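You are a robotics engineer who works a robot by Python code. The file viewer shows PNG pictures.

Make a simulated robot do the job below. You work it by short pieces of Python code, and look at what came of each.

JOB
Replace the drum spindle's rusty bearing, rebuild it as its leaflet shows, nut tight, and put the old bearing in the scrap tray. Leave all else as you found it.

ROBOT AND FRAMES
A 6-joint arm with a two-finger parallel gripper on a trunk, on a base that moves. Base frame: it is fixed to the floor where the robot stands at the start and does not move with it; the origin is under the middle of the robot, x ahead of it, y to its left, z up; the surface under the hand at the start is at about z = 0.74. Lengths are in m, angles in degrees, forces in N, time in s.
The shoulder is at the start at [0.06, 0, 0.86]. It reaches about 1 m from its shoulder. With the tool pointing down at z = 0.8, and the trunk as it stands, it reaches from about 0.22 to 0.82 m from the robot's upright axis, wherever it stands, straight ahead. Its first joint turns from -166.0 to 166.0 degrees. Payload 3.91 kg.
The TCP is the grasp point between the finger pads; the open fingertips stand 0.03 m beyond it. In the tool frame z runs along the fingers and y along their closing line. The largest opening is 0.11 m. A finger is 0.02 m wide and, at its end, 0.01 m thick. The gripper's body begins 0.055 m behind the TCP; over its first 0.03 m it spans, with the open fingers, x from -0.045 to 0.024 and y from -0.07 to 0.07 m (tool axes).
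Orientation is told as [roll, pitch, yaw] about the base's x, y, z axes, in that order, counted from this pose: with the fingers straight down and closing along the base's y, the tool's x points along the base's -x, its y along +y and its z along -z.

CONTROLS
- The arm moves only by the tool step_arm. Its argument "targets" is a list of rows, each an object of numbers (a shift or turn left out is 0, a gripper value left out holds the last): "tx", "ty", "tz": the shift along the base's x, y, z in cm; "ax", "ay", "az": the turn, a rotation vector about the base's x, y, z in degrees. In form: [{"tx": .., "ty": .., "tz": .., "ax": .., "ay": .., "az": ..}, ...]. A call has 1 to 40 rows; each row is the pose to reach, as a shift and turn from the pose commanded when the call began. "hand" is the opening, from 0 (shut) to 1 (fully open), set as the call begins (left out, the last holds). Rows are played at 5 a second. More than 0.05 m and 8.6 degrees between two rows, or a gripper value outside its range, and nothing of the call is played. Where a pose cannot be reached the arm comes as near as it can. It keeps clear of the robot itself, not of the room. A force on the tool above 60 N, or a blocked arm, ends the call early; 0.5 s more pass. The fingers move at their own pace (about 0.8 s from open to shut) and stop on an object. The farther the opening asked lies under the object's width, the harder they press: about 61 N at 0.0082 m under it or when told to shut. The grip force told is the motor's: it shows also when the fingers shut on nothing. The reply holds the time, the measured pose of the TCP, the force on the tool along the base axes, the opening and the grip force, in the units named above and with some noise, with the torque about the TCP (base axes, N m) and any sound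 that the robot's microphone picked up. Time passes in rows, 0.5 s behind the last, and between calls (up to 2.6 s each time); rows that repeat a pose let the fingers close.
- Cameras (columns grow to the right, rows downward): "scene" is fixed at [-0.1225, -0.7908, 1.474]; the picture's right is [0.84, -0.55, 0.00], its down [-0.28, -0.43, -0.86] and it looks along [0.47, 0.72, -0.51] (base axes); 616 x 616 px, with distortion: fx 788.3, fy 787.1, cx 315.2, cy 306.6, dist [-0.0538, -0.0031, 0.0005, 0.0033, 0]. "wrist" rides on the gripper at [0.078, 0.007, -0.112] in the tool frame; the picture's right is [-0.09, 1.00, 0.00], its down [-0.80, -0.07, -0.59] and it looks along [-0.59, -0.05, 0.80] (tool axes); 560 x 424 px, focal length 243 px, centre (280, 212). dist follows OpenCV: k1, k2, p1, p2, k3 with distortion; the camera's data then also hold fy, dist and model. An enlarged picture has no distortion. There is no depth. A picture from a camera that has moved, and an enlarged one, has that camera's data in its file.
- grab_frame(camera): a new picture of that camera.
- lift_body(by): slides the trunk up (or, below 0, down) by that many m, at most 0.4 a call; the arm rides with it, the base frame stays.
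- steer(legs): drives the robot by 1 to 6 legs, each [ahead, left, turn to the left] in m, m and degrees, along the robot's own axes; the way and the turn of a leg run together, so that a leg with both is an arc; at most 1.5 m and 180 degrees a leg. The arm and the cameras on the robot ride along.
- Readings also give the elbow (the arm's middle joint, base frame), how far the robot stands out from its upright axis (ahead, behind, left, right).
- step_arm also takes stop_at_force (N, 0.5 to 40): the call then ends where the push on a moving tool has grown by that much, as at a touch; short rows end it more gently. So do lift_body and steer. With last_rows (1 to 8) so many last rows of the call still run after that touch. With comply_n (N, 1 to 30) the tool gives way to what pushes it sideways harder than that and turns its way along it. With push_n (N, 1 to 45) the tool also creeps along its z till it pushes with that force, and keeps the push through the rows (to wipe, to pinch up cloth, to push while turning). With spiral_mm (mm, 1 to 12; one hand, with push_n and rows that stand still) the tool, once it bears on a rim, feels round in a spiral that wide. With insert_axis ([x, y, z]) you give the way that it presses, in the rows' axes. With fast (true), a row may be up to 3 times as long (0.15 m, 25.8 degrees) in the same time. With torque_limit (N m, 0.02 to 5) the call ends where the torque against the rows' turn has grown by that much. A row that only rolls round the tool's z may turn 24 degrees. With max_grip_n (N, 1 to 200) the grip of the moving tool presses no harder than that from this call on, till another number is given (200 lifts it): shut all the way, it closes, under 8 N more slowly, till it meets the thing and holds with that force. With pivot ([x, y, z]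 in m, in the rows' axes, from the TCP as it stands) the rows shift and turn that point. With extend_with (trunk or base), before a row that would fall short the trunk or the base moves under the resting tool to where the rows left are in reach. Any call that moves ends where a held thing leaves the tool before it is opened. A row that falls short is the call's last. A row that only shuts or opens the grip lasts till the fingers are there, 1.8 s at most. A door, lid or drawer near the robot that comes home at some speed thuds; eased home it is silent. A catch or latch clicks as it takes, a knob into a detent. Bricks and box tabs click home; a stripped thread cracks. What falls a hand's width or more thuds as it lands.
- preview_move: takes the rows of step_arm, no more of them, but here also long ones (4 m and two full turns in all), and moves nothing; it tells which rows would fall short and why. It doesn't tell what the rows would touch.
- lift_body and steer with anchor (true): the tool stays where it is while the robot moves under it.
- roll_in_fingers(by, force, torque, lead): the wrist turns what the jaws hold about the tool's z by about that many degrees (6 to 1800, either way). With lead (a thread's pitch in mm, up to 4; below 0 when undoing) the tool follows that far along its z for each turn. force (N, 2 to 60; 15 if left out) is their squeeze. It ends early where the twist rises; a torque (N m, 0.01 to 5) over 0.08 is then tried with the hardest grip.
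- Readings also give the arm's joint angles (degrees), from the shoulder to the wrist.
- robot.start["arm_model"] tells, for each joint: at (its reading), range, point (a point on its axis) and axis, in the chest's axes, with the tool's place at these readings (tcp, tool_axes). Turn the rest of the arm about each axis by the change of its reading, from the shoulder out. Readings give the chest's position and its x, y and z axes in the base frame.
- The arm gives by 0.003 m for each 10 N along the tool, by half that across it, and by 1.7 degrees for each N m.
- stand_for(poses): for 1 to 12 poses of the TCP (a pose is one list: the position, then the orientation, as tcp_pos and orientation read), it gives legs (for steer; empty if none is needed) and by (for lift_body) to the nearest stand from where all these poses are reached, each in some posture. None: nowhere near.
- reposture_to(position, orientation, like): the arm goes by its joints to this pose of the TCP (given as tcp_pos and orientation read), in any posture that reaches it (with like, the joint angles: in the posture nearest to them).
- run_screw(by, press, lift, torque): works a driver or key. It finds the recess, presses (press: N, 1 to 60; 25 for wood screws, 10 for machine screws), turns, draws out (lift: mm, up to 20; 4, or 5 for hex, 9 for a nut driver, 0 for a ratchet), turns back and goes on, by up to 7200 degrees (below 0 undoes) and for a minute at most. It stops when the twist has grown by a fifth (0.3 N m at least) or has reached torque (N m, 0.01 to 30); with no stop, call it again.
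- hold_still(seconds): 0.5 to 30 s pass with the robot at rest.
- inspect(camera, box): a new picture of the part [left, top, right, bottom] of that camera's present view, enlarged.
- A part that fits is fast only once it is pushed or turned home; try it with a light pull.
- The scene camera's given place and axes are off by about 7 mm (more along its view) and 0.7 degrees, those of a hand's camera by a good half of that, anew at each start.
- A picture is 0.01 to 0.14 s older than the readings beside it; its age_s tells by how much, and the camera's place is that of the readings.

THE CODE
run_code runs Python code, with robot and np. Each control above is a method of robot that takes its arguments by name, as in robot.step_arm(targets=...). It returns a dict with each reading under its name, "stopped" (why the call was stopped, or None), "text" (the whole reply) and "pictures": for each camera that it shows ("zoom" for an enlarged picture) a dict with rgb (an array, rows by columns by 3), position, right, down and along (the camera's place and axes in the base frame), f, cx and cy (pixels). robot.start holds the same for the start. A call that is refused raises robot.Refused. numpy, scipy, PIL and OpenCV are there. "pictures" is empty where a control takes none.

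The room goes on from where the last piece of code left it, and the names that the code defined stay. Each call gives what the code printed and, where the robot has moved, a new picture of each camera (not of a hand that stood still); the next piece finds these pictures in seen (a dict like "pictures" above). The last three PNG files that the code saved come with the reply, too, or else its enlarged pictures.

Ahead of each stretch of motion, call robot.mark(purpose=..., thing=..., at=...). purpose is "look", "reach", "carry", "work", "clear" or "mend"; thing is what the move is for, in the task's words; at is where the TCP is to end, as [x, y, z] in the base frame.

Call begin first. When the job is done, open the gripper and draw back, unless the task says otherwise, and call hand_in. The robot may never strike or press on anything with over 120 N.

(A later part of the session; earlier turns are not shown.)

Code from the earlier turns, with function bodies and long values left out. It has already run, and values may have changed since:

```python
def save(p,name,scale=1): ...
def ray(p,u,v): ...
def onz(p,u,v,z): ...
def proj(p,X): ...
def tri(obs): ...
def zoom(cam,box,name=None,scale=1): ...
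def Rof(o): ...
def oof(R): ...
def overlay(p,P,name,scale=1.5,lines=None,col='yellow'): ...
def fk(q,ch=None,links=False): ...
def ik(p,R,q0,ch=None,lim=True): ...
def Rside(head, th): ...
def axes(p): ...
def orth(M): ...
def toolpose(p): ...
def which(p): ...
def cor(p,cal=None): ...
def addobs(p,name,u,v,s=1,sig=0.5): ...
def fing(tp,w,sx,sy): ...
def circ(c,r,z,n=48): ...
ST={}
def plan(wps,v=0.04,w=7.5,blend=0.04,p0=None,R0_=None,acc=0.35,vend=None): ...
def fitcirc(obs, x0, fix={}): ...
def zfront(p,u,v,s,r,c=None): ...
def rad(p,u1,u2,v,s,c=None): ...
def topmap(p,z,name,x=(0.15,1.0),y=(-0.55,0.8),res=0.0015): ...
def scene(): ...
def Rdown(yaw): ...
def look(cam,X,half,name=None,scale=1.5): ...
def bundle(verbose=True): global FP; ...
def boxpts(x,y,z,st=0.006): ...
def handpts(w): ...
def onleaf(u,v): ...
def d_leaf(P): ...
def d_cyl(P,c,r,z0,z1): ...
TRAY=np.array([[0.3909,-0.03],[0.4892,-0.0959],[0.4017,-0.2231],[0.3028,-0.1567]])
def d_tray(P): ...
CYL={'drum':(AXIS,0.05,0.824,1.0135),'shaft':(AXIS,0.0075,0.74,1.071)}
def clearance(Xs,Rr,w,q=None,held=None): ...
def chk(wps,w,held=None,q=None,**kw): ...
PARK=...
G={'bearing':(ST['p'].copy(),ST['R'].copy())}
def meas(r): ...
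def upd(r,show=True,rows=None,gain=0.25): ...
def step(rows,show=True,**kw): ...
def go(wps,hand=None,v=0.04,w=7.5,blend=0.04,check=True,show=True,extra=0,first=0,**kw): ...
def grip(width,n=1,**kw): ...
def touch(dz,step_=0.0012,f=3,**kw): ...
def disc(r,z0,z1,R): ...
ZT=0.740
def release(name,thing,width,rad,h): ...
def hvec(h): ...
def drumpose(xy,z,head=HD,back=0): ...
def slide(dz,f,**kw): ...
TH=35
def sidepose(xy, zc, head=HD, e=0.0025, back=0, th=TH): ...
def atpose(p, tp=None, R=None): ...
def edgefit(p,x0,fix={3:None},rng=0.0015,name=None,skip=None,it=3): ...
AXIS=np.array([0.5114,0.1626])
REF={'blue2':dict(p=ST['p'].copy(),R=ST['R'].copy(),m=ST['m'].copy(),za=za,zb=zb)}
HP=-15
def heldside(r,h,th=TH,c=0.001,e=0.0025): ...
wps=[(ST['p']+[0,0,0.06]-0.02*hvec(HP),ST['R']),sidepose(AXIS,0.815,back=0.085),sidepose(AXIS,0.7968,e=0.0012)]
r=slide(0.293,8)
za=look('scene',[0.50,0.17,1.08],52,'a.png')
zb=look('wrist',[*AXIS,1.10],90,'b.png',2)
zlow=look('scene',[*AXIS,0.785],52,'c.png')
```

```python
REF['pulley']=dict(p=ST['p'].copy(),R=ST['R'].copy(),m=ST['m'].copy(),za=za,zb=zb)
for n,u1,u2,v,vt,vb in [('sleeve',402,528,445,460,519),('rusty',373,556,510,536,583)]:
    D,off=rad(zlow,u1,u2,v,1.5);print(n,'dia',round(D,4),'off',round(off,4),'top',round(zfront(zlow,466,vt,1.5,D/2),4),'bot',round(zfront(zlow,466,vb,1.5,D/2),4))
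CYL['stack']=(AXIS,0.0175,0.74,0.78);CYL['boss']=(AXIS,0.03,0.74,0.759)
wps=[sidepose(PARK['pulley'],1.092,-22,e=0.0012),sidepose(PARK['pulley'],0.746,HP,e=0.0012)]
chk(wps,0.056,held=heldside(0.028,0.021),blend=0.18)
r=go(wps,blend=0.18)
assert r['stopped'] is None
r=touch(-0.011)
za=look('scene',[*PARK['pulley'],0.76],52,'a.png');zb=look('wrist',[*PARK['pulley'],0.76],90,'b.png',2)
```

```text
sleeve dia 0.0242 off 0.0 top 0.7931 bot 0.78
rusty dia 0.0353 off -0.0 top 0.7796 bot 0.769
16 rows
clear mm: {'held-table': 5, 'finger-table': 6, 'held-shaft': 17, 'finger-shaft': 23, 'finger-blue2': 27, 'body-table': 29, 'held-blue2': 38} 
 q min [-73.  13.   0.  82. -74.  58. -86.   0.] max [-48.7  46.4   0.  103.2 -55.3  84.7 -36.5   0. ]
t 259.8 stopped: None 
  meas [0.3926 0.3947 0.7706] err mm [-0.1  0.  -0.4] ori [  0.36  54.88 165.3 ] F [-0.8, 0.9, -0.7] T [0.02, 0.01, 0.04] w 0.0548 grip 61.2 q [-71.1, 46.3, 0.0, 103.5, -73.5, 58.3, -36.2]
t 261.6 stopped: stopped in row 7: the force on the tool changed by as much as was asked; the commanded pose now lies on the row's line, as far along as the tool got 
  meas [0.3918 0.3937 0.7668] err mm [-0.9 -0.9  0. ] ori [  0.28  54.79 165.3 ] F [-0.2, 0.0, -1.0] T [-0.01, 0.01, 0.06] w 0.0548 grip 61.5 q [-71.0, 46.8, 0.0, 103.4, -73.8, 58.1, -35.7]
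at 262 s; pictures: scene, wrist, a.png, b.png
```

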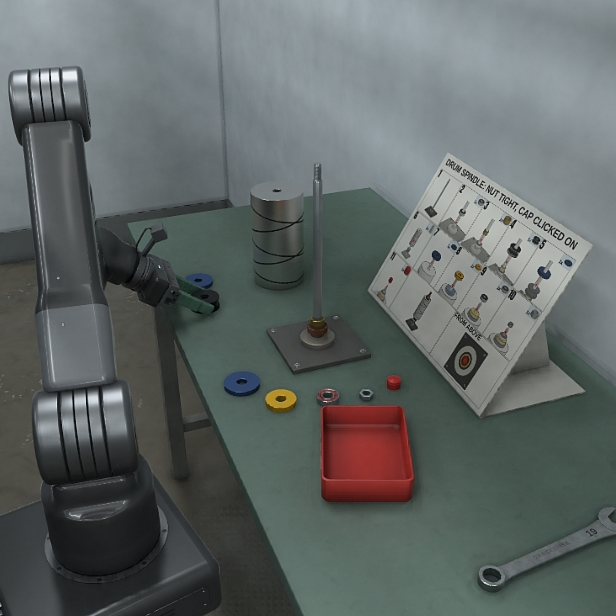

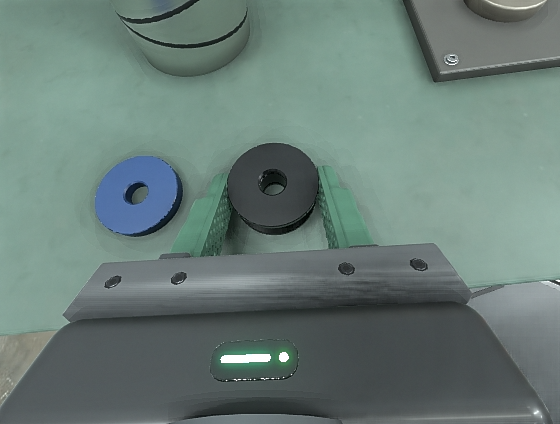

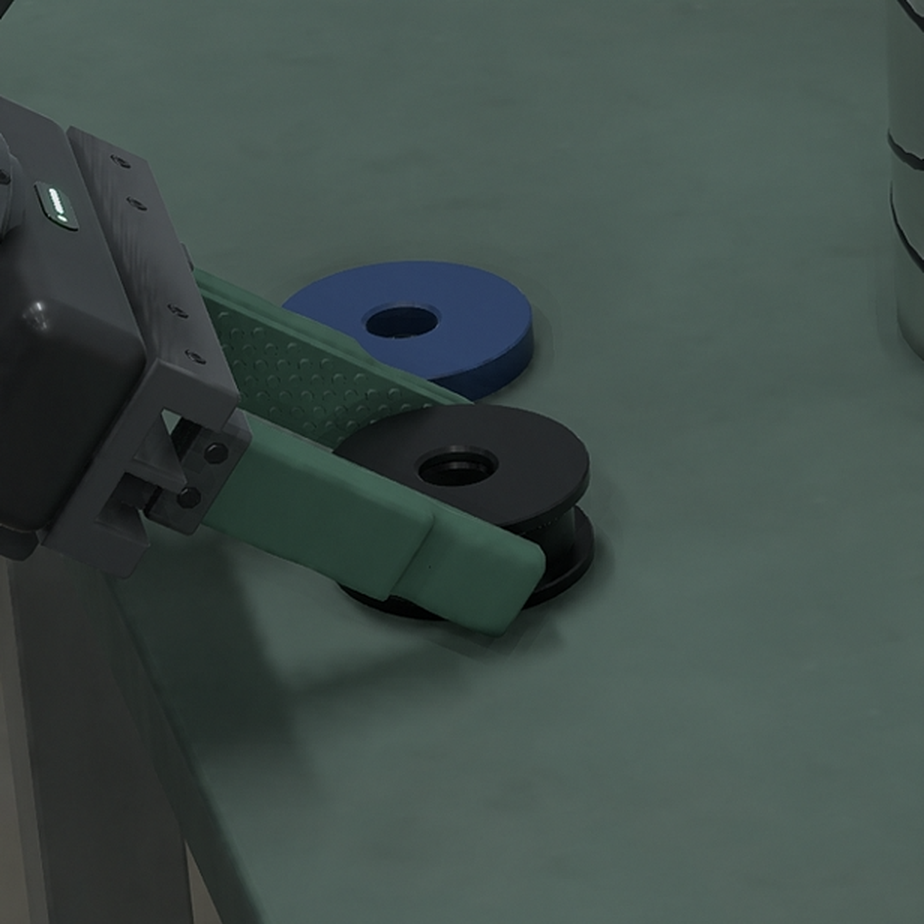

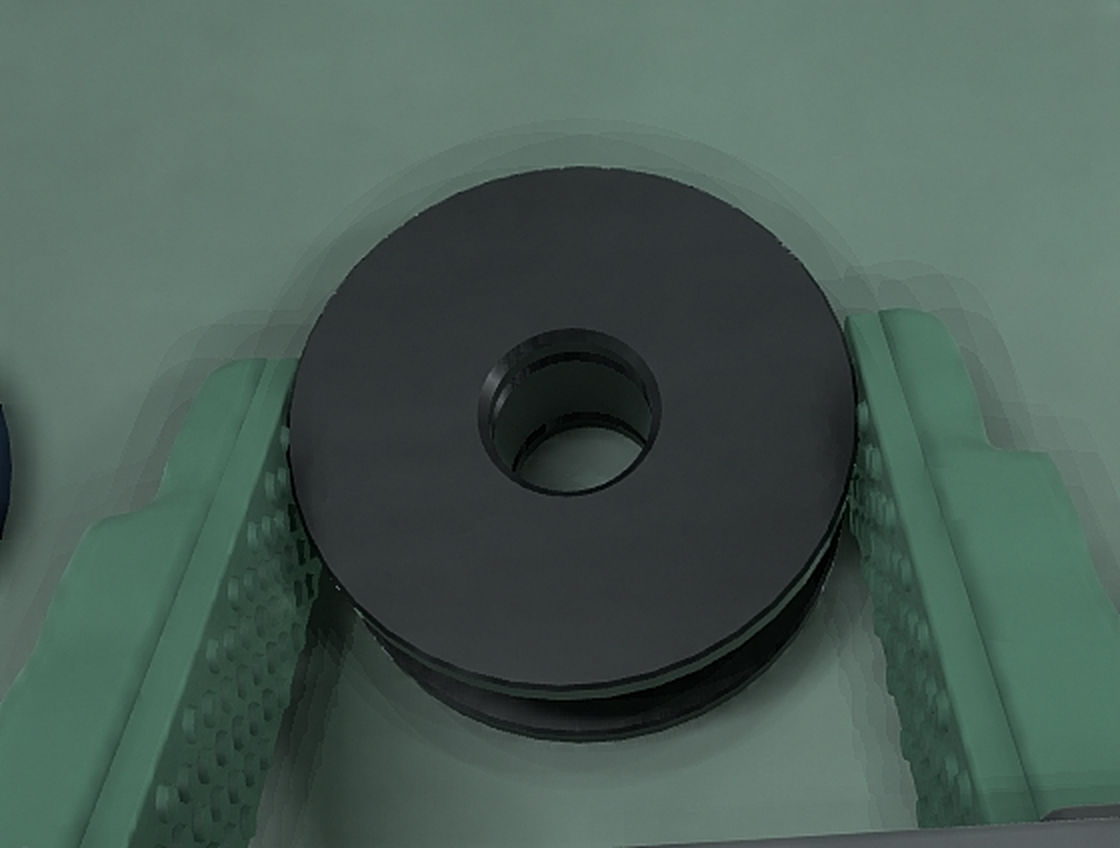

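```python
release('pulley','pulley',0.07,0.028,0.021);CYL['pulley']=(PARK['pulley'],0.028,ZT,ZT+0.021)
wps=[(ST['p']+[0,0,0.075]-0.02*hvec(HP),ST['R']),sidepose(AXIS,0.81,back=0.075),sidepose(AXIS,0.7838,e=0.002)]
chk(wps,0.07,blend=[0.035,0.04],v=[0.025,0.04,0.02])
robot.mark(purpose='reach',thing='brass sleeve',at=[*wps[-1][0]])
r=go(wps,blend=[0.035,0.04],v=[0.025,0.04,0.02])
za=look('scene',[0.50,0.17,0.79],52,'a.png');zb=look('wrist',[*AXIS,0.79],90,'b.png',2)
print(edgefit(atpose(zb,ST['m']),[*AXIS,0.7945,0.012],rng=0.002,skip=[(80,210)]))
print(proj(cor(za),[ST['m']+ST['mR']@[sx*0.0094,-(r['gripper_width']/2+0.0009),0.03] for sx in (-1,1)])*1.5)
```

```text
t 262.9 stopped: None 
  meas [0.3924 0.3944 0.7664] err mm [-0.1 -0.  -0.4] ori [  0.08  54.85 165.14] F [-2.3, -1.3, 1.4] T [0.02, 0.01, 0.02] w 0.07 grip 0.1 q [-70.9, 46.8, 0.0, 103.4, -74.0, 58.0, -35.7]
   {'mean force': [-0.32, -0.48, 0.81]}
13 rows
clear mm: {'finger-pulley': 7, 'finger-table': 14, 'finger-stack': 18, 'finger-blue2': 21, 'finger-boss': 25, 'finger-shaft': 27, 'body-table': 37, 'cam-shaft': 38, 'body-shaft': 41} 
 q min [-73.  33.   0. 102. -81.  54. -45.   0.] max [-43.4  45.4   0.  114.9 -66.1  63.6 -35.7   0. ]
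t 265.9 stopped: None 
  meas [0.4991 0.1724 0.807 ] err mm [ 1.7  0.  -1.8] ori [ -0.15  55.14 145.02] F [0.4, -0.7, 1.0] T [0.01, -0.01, 0.0] w 0.0701 grip 0.1 q [-43.2, 36.9, 0.0, 114.6, -81.3, 54.4, -34.9]
(array([0.5127, 0.1621, 0.7921, 0.012 ]), 36)
[[557.4671 396.0946]
 [612.6763 329.0175]]
at 266 s; pictures: scene, wrist, a.png, b.png
```

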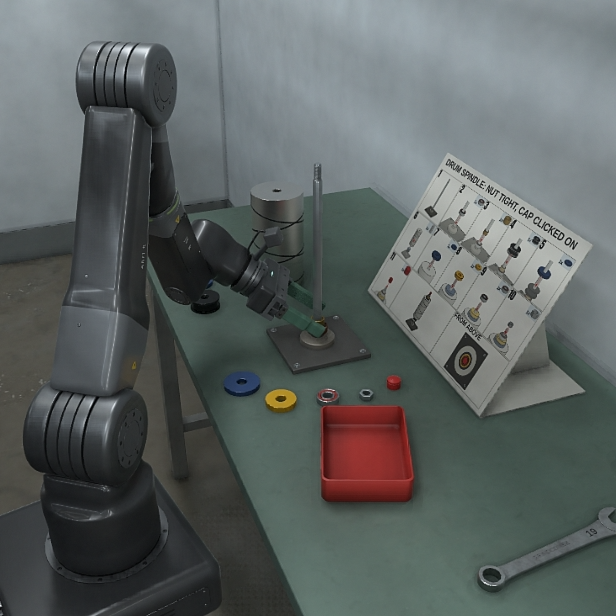

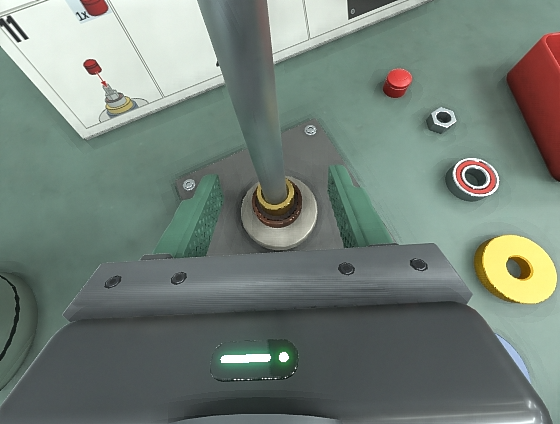

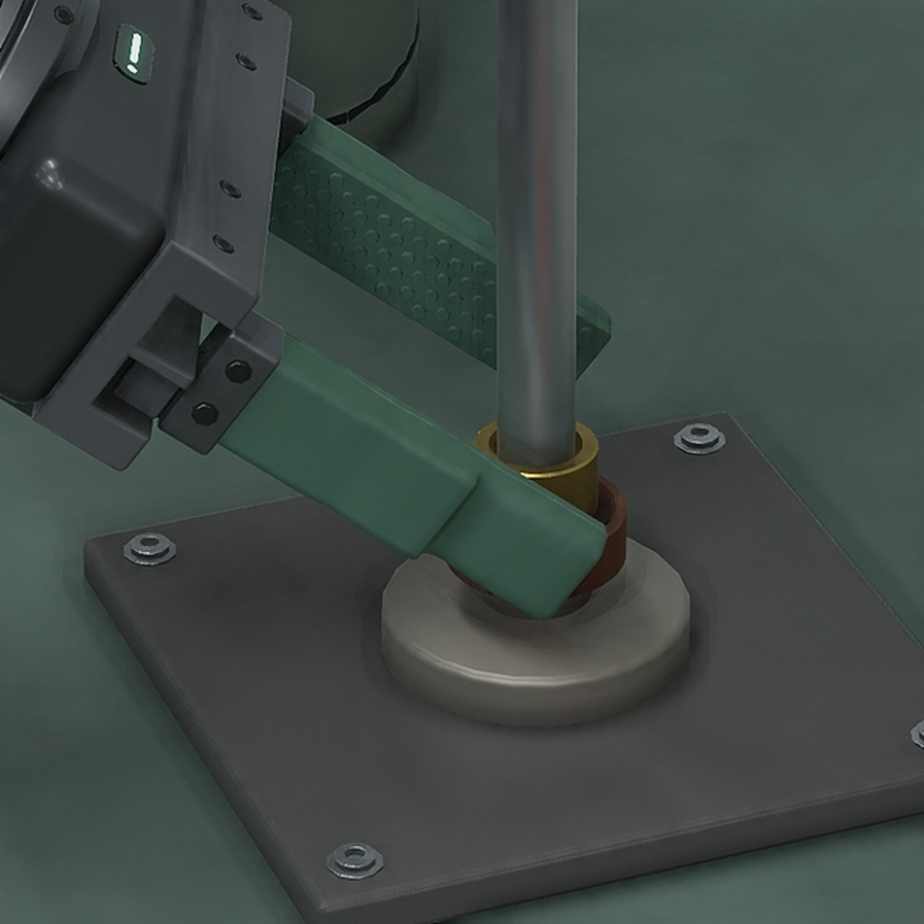

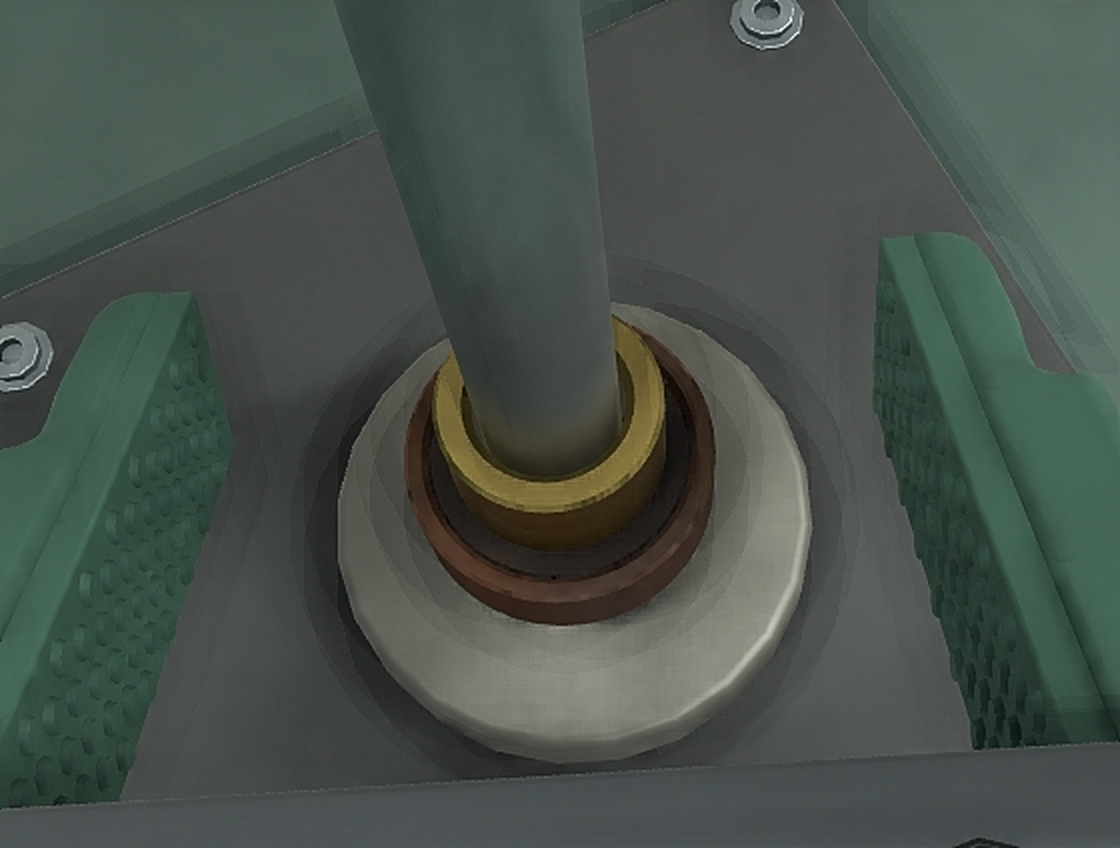

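```python
r=step([dict(tz=0.15,tx=-0.05)],hand=0.042/0.11)
r=grip(0.0)
G['sleeve']=(ST['m'].copy(),ST['R'].copy())
zc=look('scene',[0.50,0.17,0.79],52,'c.png')
assert 0.020<r['gripper_width']<0.025
robot.mark(purpose='carry',thing='brass sleeve',at=[*sidepose(PARK['sleeve'],0.743,HP)[0]])
r=slide(0.305,8)
za=look('scene',[0.50,0.17,1.08],52,'a.png');zb=look('wrist',[*AXIS,1.10],60,'b.png',2)
```

```text
t 266.7 stopped: None 
  meas [0.4986 0.1735 0.8088] err mm [ 1.3  1.  -1. ] ori [ -0.08  55.15 145.01] F [0.1, 0.4, -0.4] T [0.03, 0.01, 0.02] w 0.042 grip 0.1 q [-43.4, 36.7, 0.0, 114.6, -81.0, 54.5, -35.2]
t 267.7 stopped: None 
  meas [0.4982 0.1725 0.8098] err mm [ 0.6 -0.2  0.2] ori [  0.34  55.18 145.33] F [-0.8, 0.2, 2.5] T [0.02, -0.07, 0.01] w 0.0222 grip 61.1 q [-43.4, 36.7, 0.0, 114.6, -81.0, 54.7, -35.3]
   {'mean force': [0.35, 0.34, 1.09]}
t 280.7 stopped: None 
  meas [0.498  0.1727 1.1137] err mm [ 0.2  0.1 -0.9] ori [  0.22  55.08 145.26] F [0.4, -0.7, -0.2] T [-0.01, 0.03, 0.01] w 0.0222 grip 60.7 q [-47.1, 12.7, 0.0, 87.5, -56.3, 77.8, -86.1]
at 281 s; pictures: scene, wrist, c.png, a.png, b.png
```

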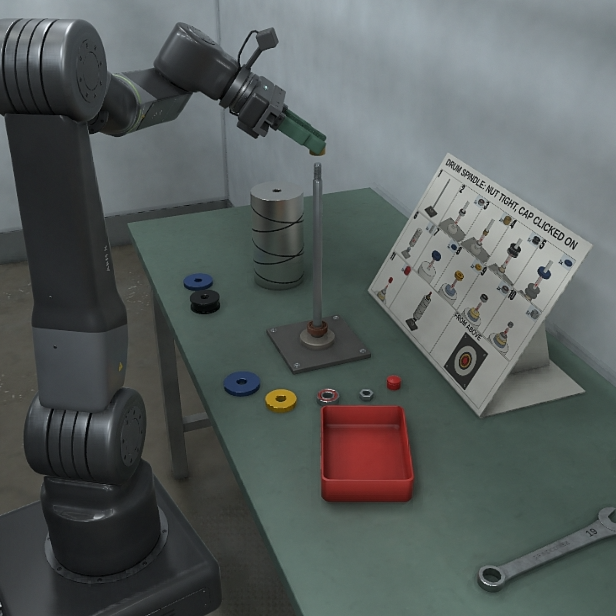

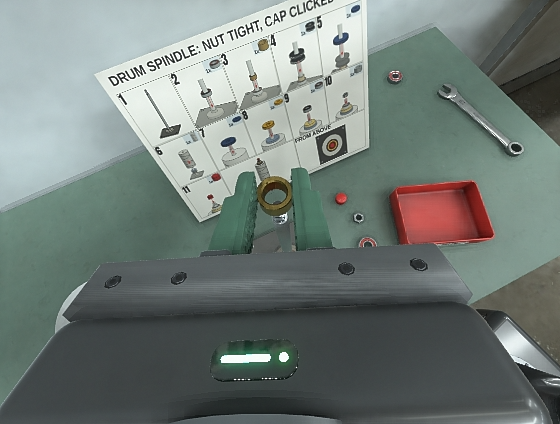

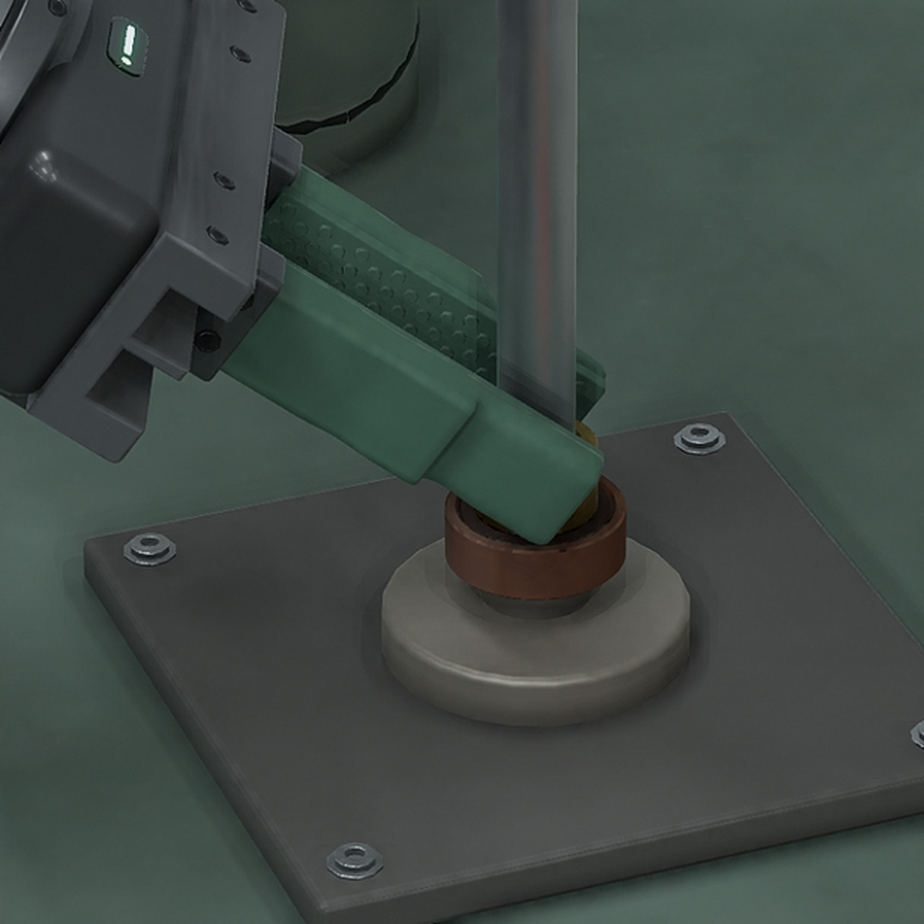

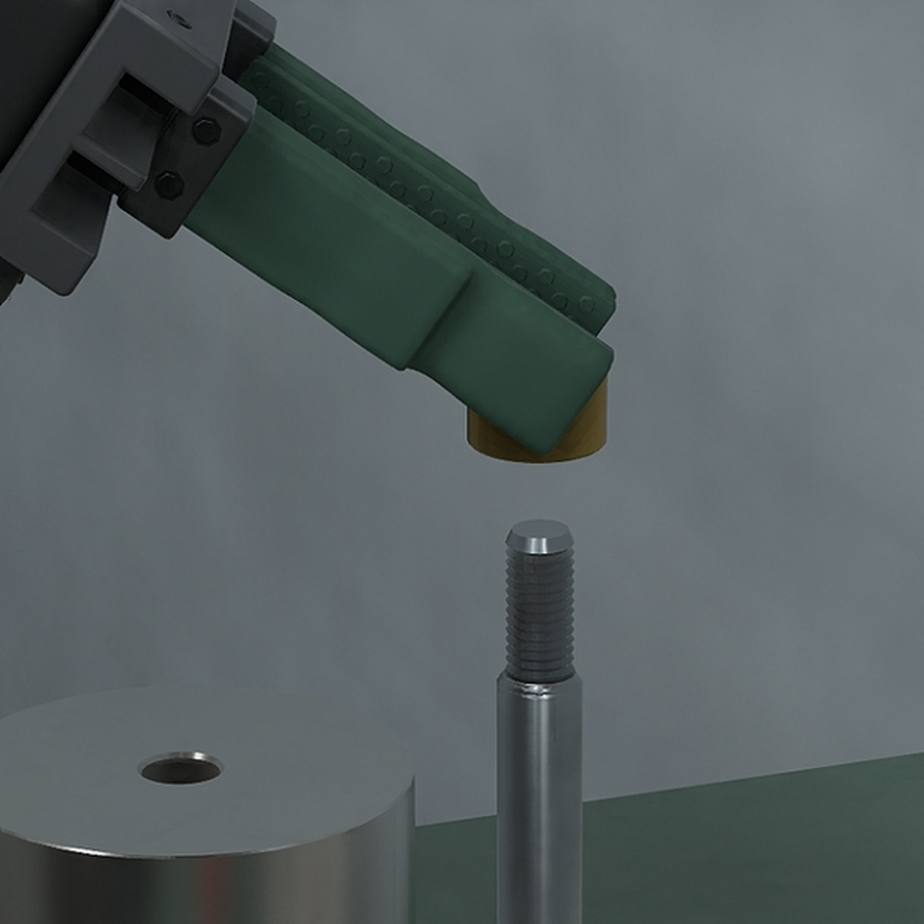

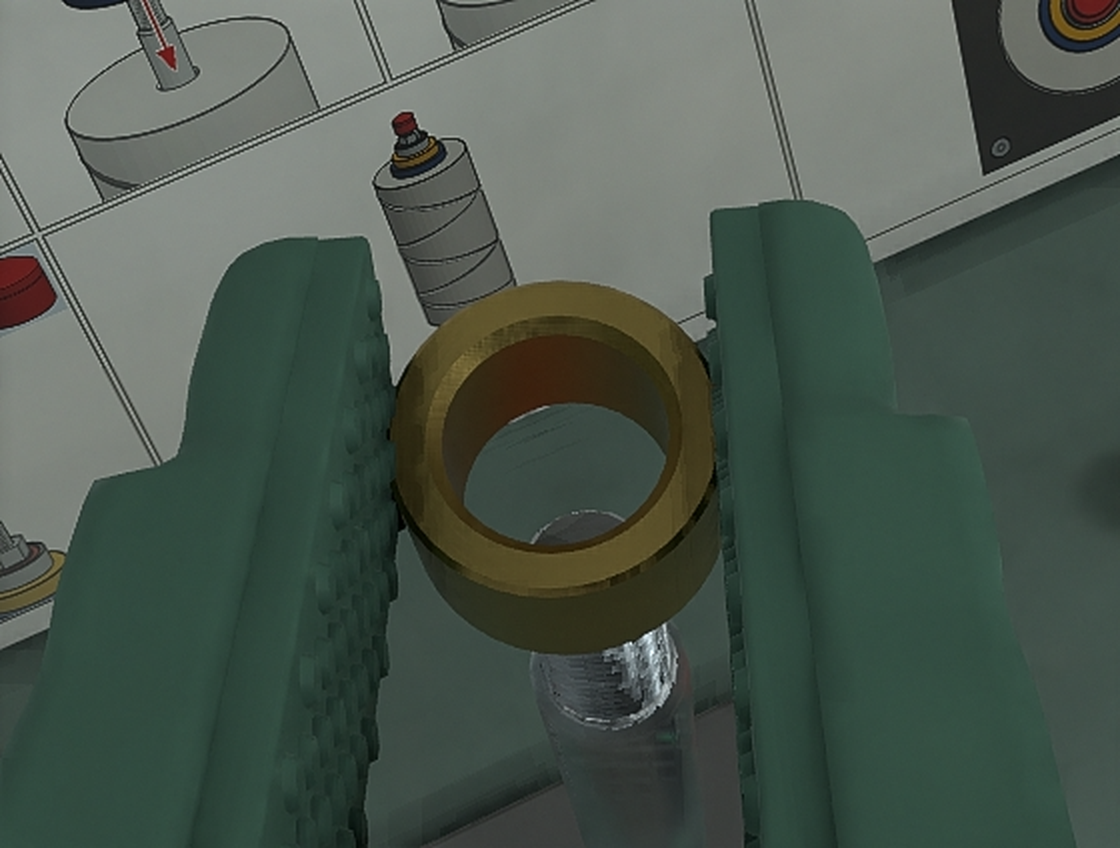

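```python
REF['sleeve']=dict(p=ST['p'].copy(),R=ST['R'].copy(),m=ST['m'].copy(),za=za,zb=zb)
wps=[sidepose(PARK['sleeve'],1.093,-25,e=0.002),sidepose(PARK['sleeve'],0.7495,HP,e=0.002)]
chk(wps,0.024,held=heldside(0.012,0.014,c=0.004),blend=0.13)
r=go(wps,blend=0.13)
assert r['stopped'] is None
r=touch(-0.011)
za=look('scene',[*PARK['sleeve'],0.76],52,'a.png');zb=look('wrist',[*PARK['sleeve'],0.755],60,'b.png',2)
```

```text
15 rows
clear mm: {'held-table': 6, 'finger-table': 9, 'held-shaft': 14, 'finger-shaft': 18, 'body-table': 32, 'finger-pulley': 40} 
 q min [-72.  12.   0.  87. -82.  55. -86.   0.] max [-48.7  39.5   0.  119.5 -55.2  84.9 -25.7   0. ]
t 284.2 stopped: None 
  meas [0.3682 0.3039 0.7739] err mm [-0.3 -0.6 -0.5] ori [  0.19  54.67 165.  ] F [-0.4, -0.6, -0.1] T [-0.03, -0.01, 0.0] w 0.0222 grip 61.1 q [-68.7, 39.5, 0.0, 119.5, -81.3, 55.2, -25.6]
t 286.1 stopped: stopped in row 7: the force on the tool changed by as much as was asked; the commanded pose now lies on the row's line, as far along as the tool got 
  meas [0.3675 0.304  0.7694] err mm [-0.9 -0.3  0. ] ori [ -0.    54.78 164.84] F [0.5, 0.1, 1.9] T [0.0, -0.09, 0.01] w 0.0222 grip 60.6 q [-68.5, 40.3, 0.0, 119.6, -82.1, 55.2, -24.6]
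at 286 s; pictures: scene, wrist, a.png, b.png
```

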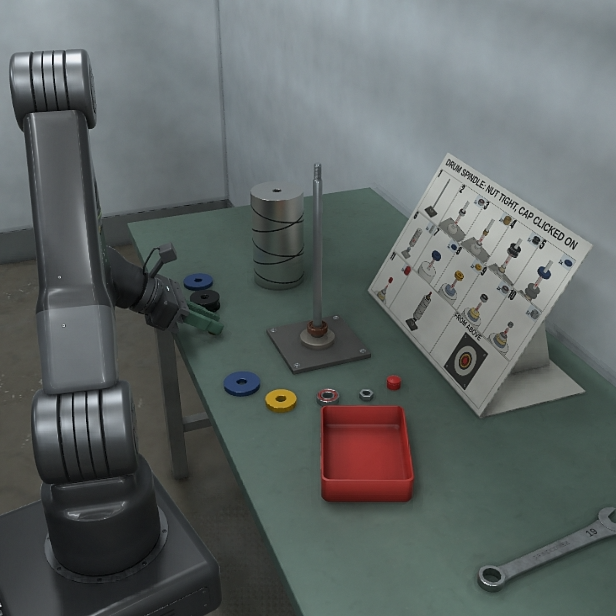

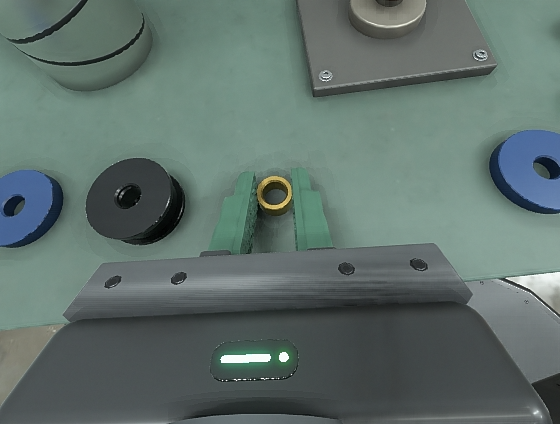

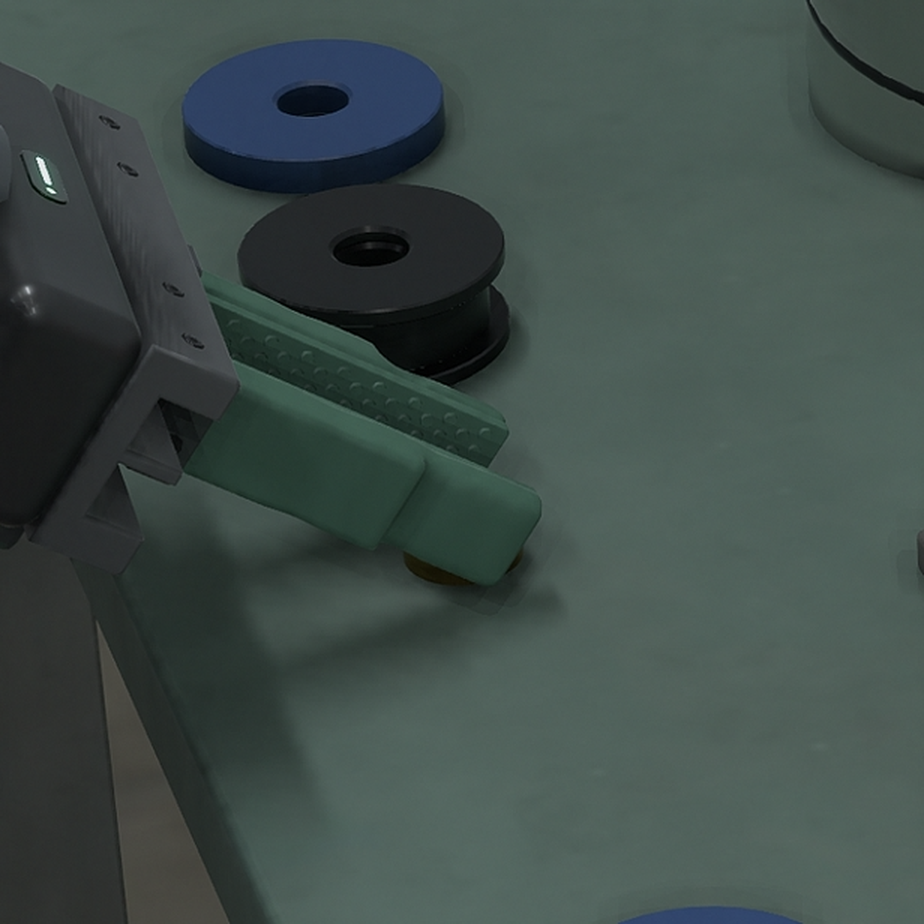

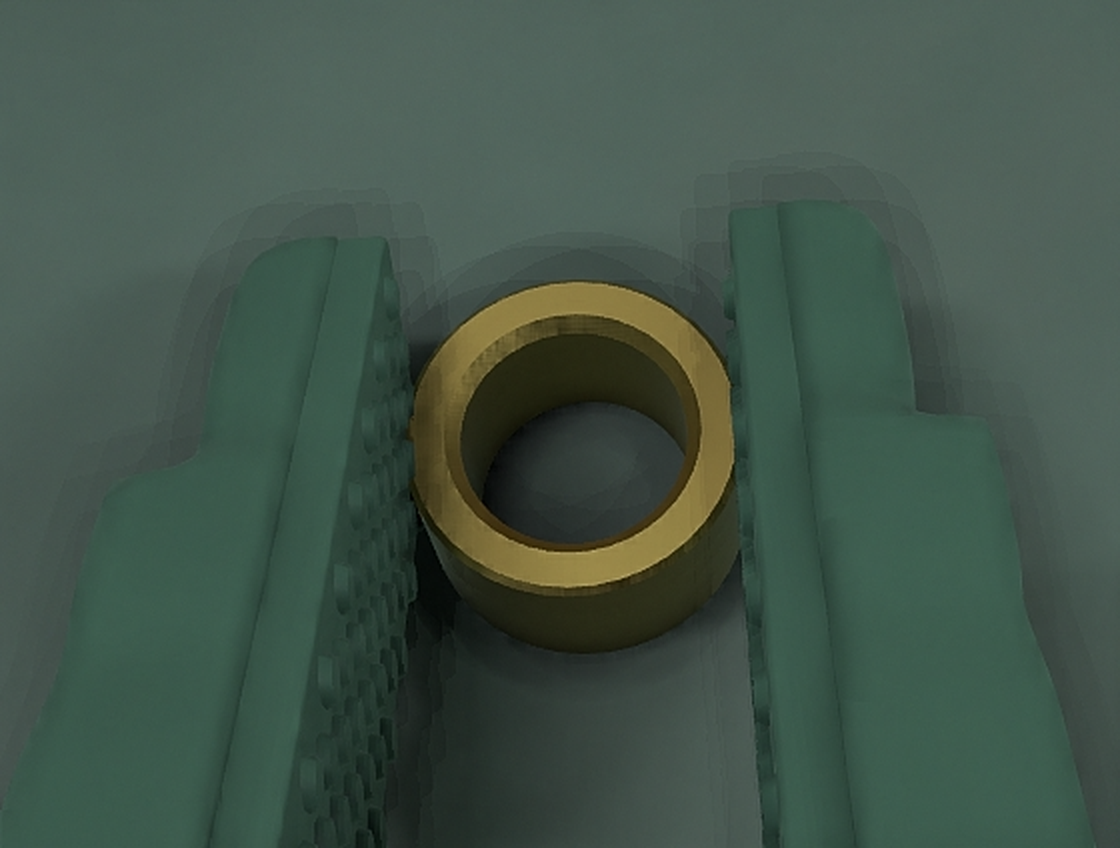

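```python
release('sleeve','brass sleeve',0.05,0.012,0.014);CYL['sleeve']=(PARK['sleeve'],0.012,ZT,ZT+0.014)
wps=[(ST['p']+[0,0,0.06]-0.005*hvec(HP),ST['R']),sidepose(AXIS,0.80,back=0.065),sidepose(AXIS,0.7718,e=0.002)]
chk(wps,0.05,blend=[0.03,0.035],v=[0.025,0.035,0.02])
robot.mark(purpose='reach',thing='rusty bearing',at=[*wps[-1][0]])
r=go(wps,blend=[0.03,0.035],v=[0.025,0.035,0.02])
za=look('scene',[0.50,0.17,0.78],52,'a.png');zb=look('wrist',[*AXIS,0.78],70,'b.png',2)
print(edgefit(atpose(zb,ST['m']),[*AXIS,0.7805,0.0175],rng=0.002,skip=[(80,210)]))
```

```text
t 286.9 stopped: None 
  meas [0.3679 0.3041 0.7693] err mm [-0.3 -0.1 -0.1] ori [  0.09  54.79 164.9 ] F [0.5, -0.3, -0.9] T [-0.01, 0.0, 0.02] w 0.0502 grip 0.1 q [-68.5, 40.3, 0.0, 119.5, -82.1, 55.2, -24.7]
   {'mean force': [0.75, 0.22, 0.89]}
11 rows
clear mm: {'finger-stack': 8, 'finger-boss': 12, 'finger-sleeve': 13, 'finger-table': 15, 'finger-shaft': 17, 'finger-pulley': 30, 'body-table': 38, 'cam-shaft': 38, 'body-shaft': 41} 
 q min [-70.  32.   0. 115. -82.  54. -36.   0.] max [-43.1  38.7   0.  119.4 -71.3  59.8 -26.8   0. ]
t 290.3 stopped: None 
  meas [0.498  0.1726 0.7964] err mm [ 0.6  0.2 -0.4] ori [ -0.08  54.94 145.15] F [0.0, 0.6, 0.2] T [-0.03, 0.06, 0.04] w 0.0502 grip 0.0 q [-43.2, 38.1, 0.0, 115.2, -82.6, 53.9, -32.8]
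(array([0.5126, 0.1629, 0.7802, 0.0175]), 44)
at 290 s; pictures: scene, wrist, a.png, b.png
```

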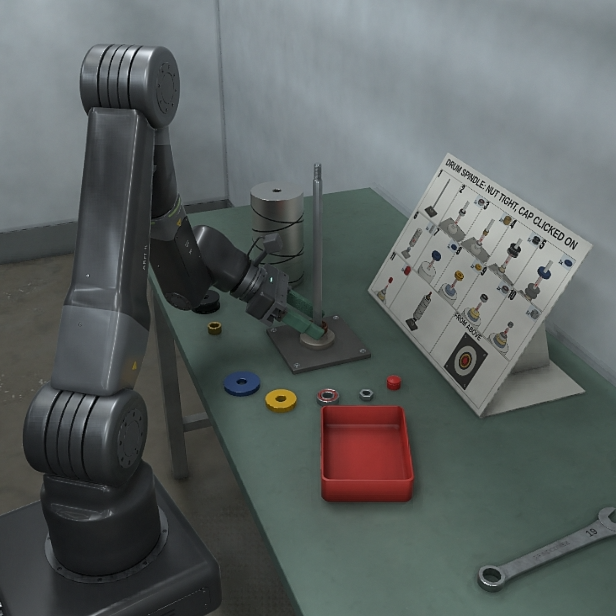

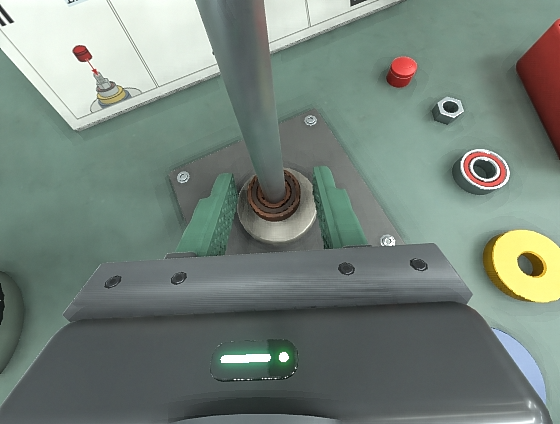

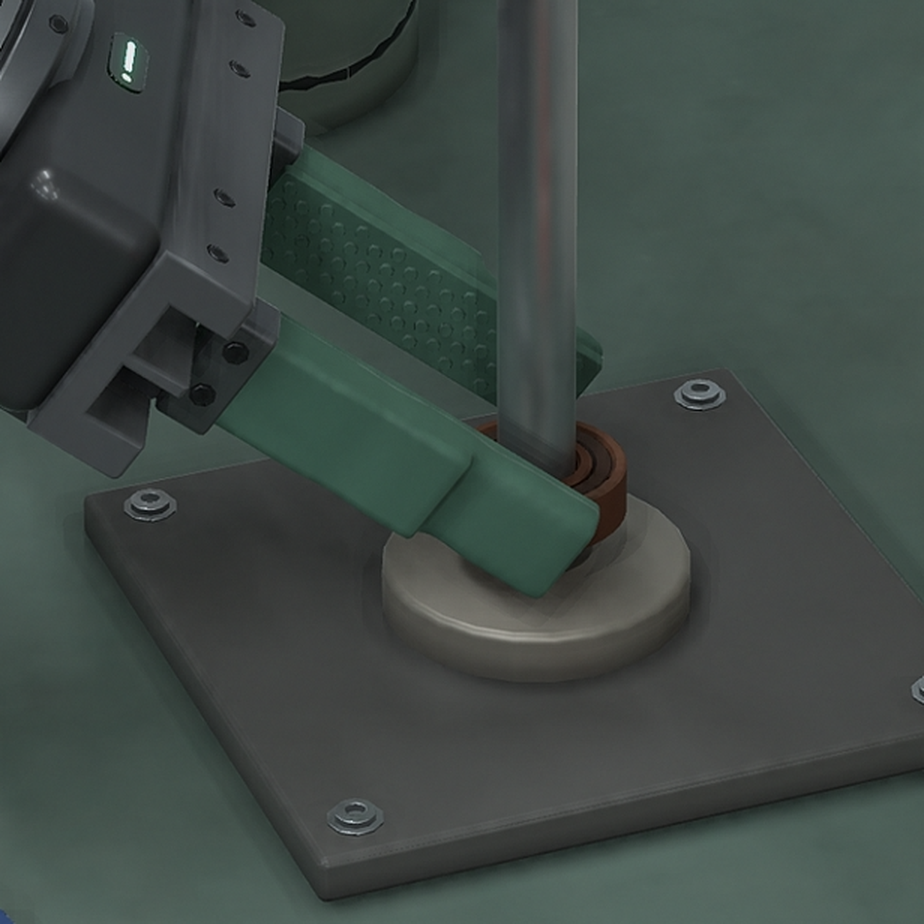

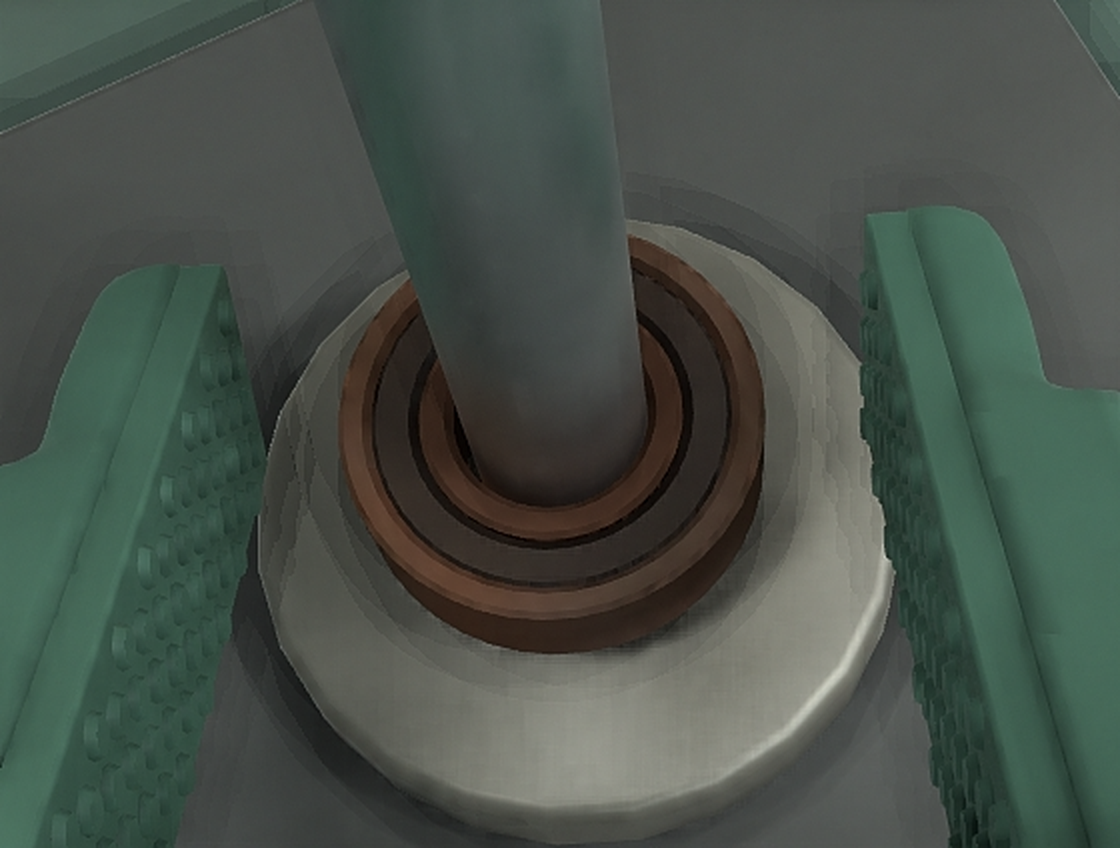

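```python
r=grip(0.0)
G['rusty']=(ST['m'].copy(),ST['R'].copy())
assert 0.031<r['gripper_width']<0.036
TC=TRAY.mean(0)
robot.mark(purpose='carry',thing='rusty bearing',at=[*TC,0.775])
r=slide(0.317,10)
za=look('scene',[0.50,0.17,1.08],52,'a.png');zb=look('wrist',[*AXIS,1.098],70,'b.png',2);zlow=look('scene',[*AXIS,0.785],52,'c.png')
```

```text
t 291.3 stopped: None 
  meas [0.4966 0.1724 0.7974] err mm [-1.  -0.   0.7] ori [ -0.07  54.93 145.15] F [-0.2, -0.5, 1.8] T [0.0, -0.04, -0.02] w 0.0331 grip 61.5 q [-43.2, 38.0, 0.0, 115.2, -82.5, 54.0, -33.0]
   {'mean force': [0.09, -0.16, 0.77]}
t 304.8 stopped: None 
  meas [0.4965 0.1723 1.1138] err mm [-0.8 -0.2 -0. ] ori [ -0.07  54.99 145.19] F [0.4, -0.2, 0.2] T [0.01, 0.03, -0.03] w 0.0325 grip 61.1 q [-47.1, 12.5, 0.0, 87.5, -56.1, 77.7, -86.3]
at 305 s; pictures: scene, wrist, a.png, b.png, c.png
```

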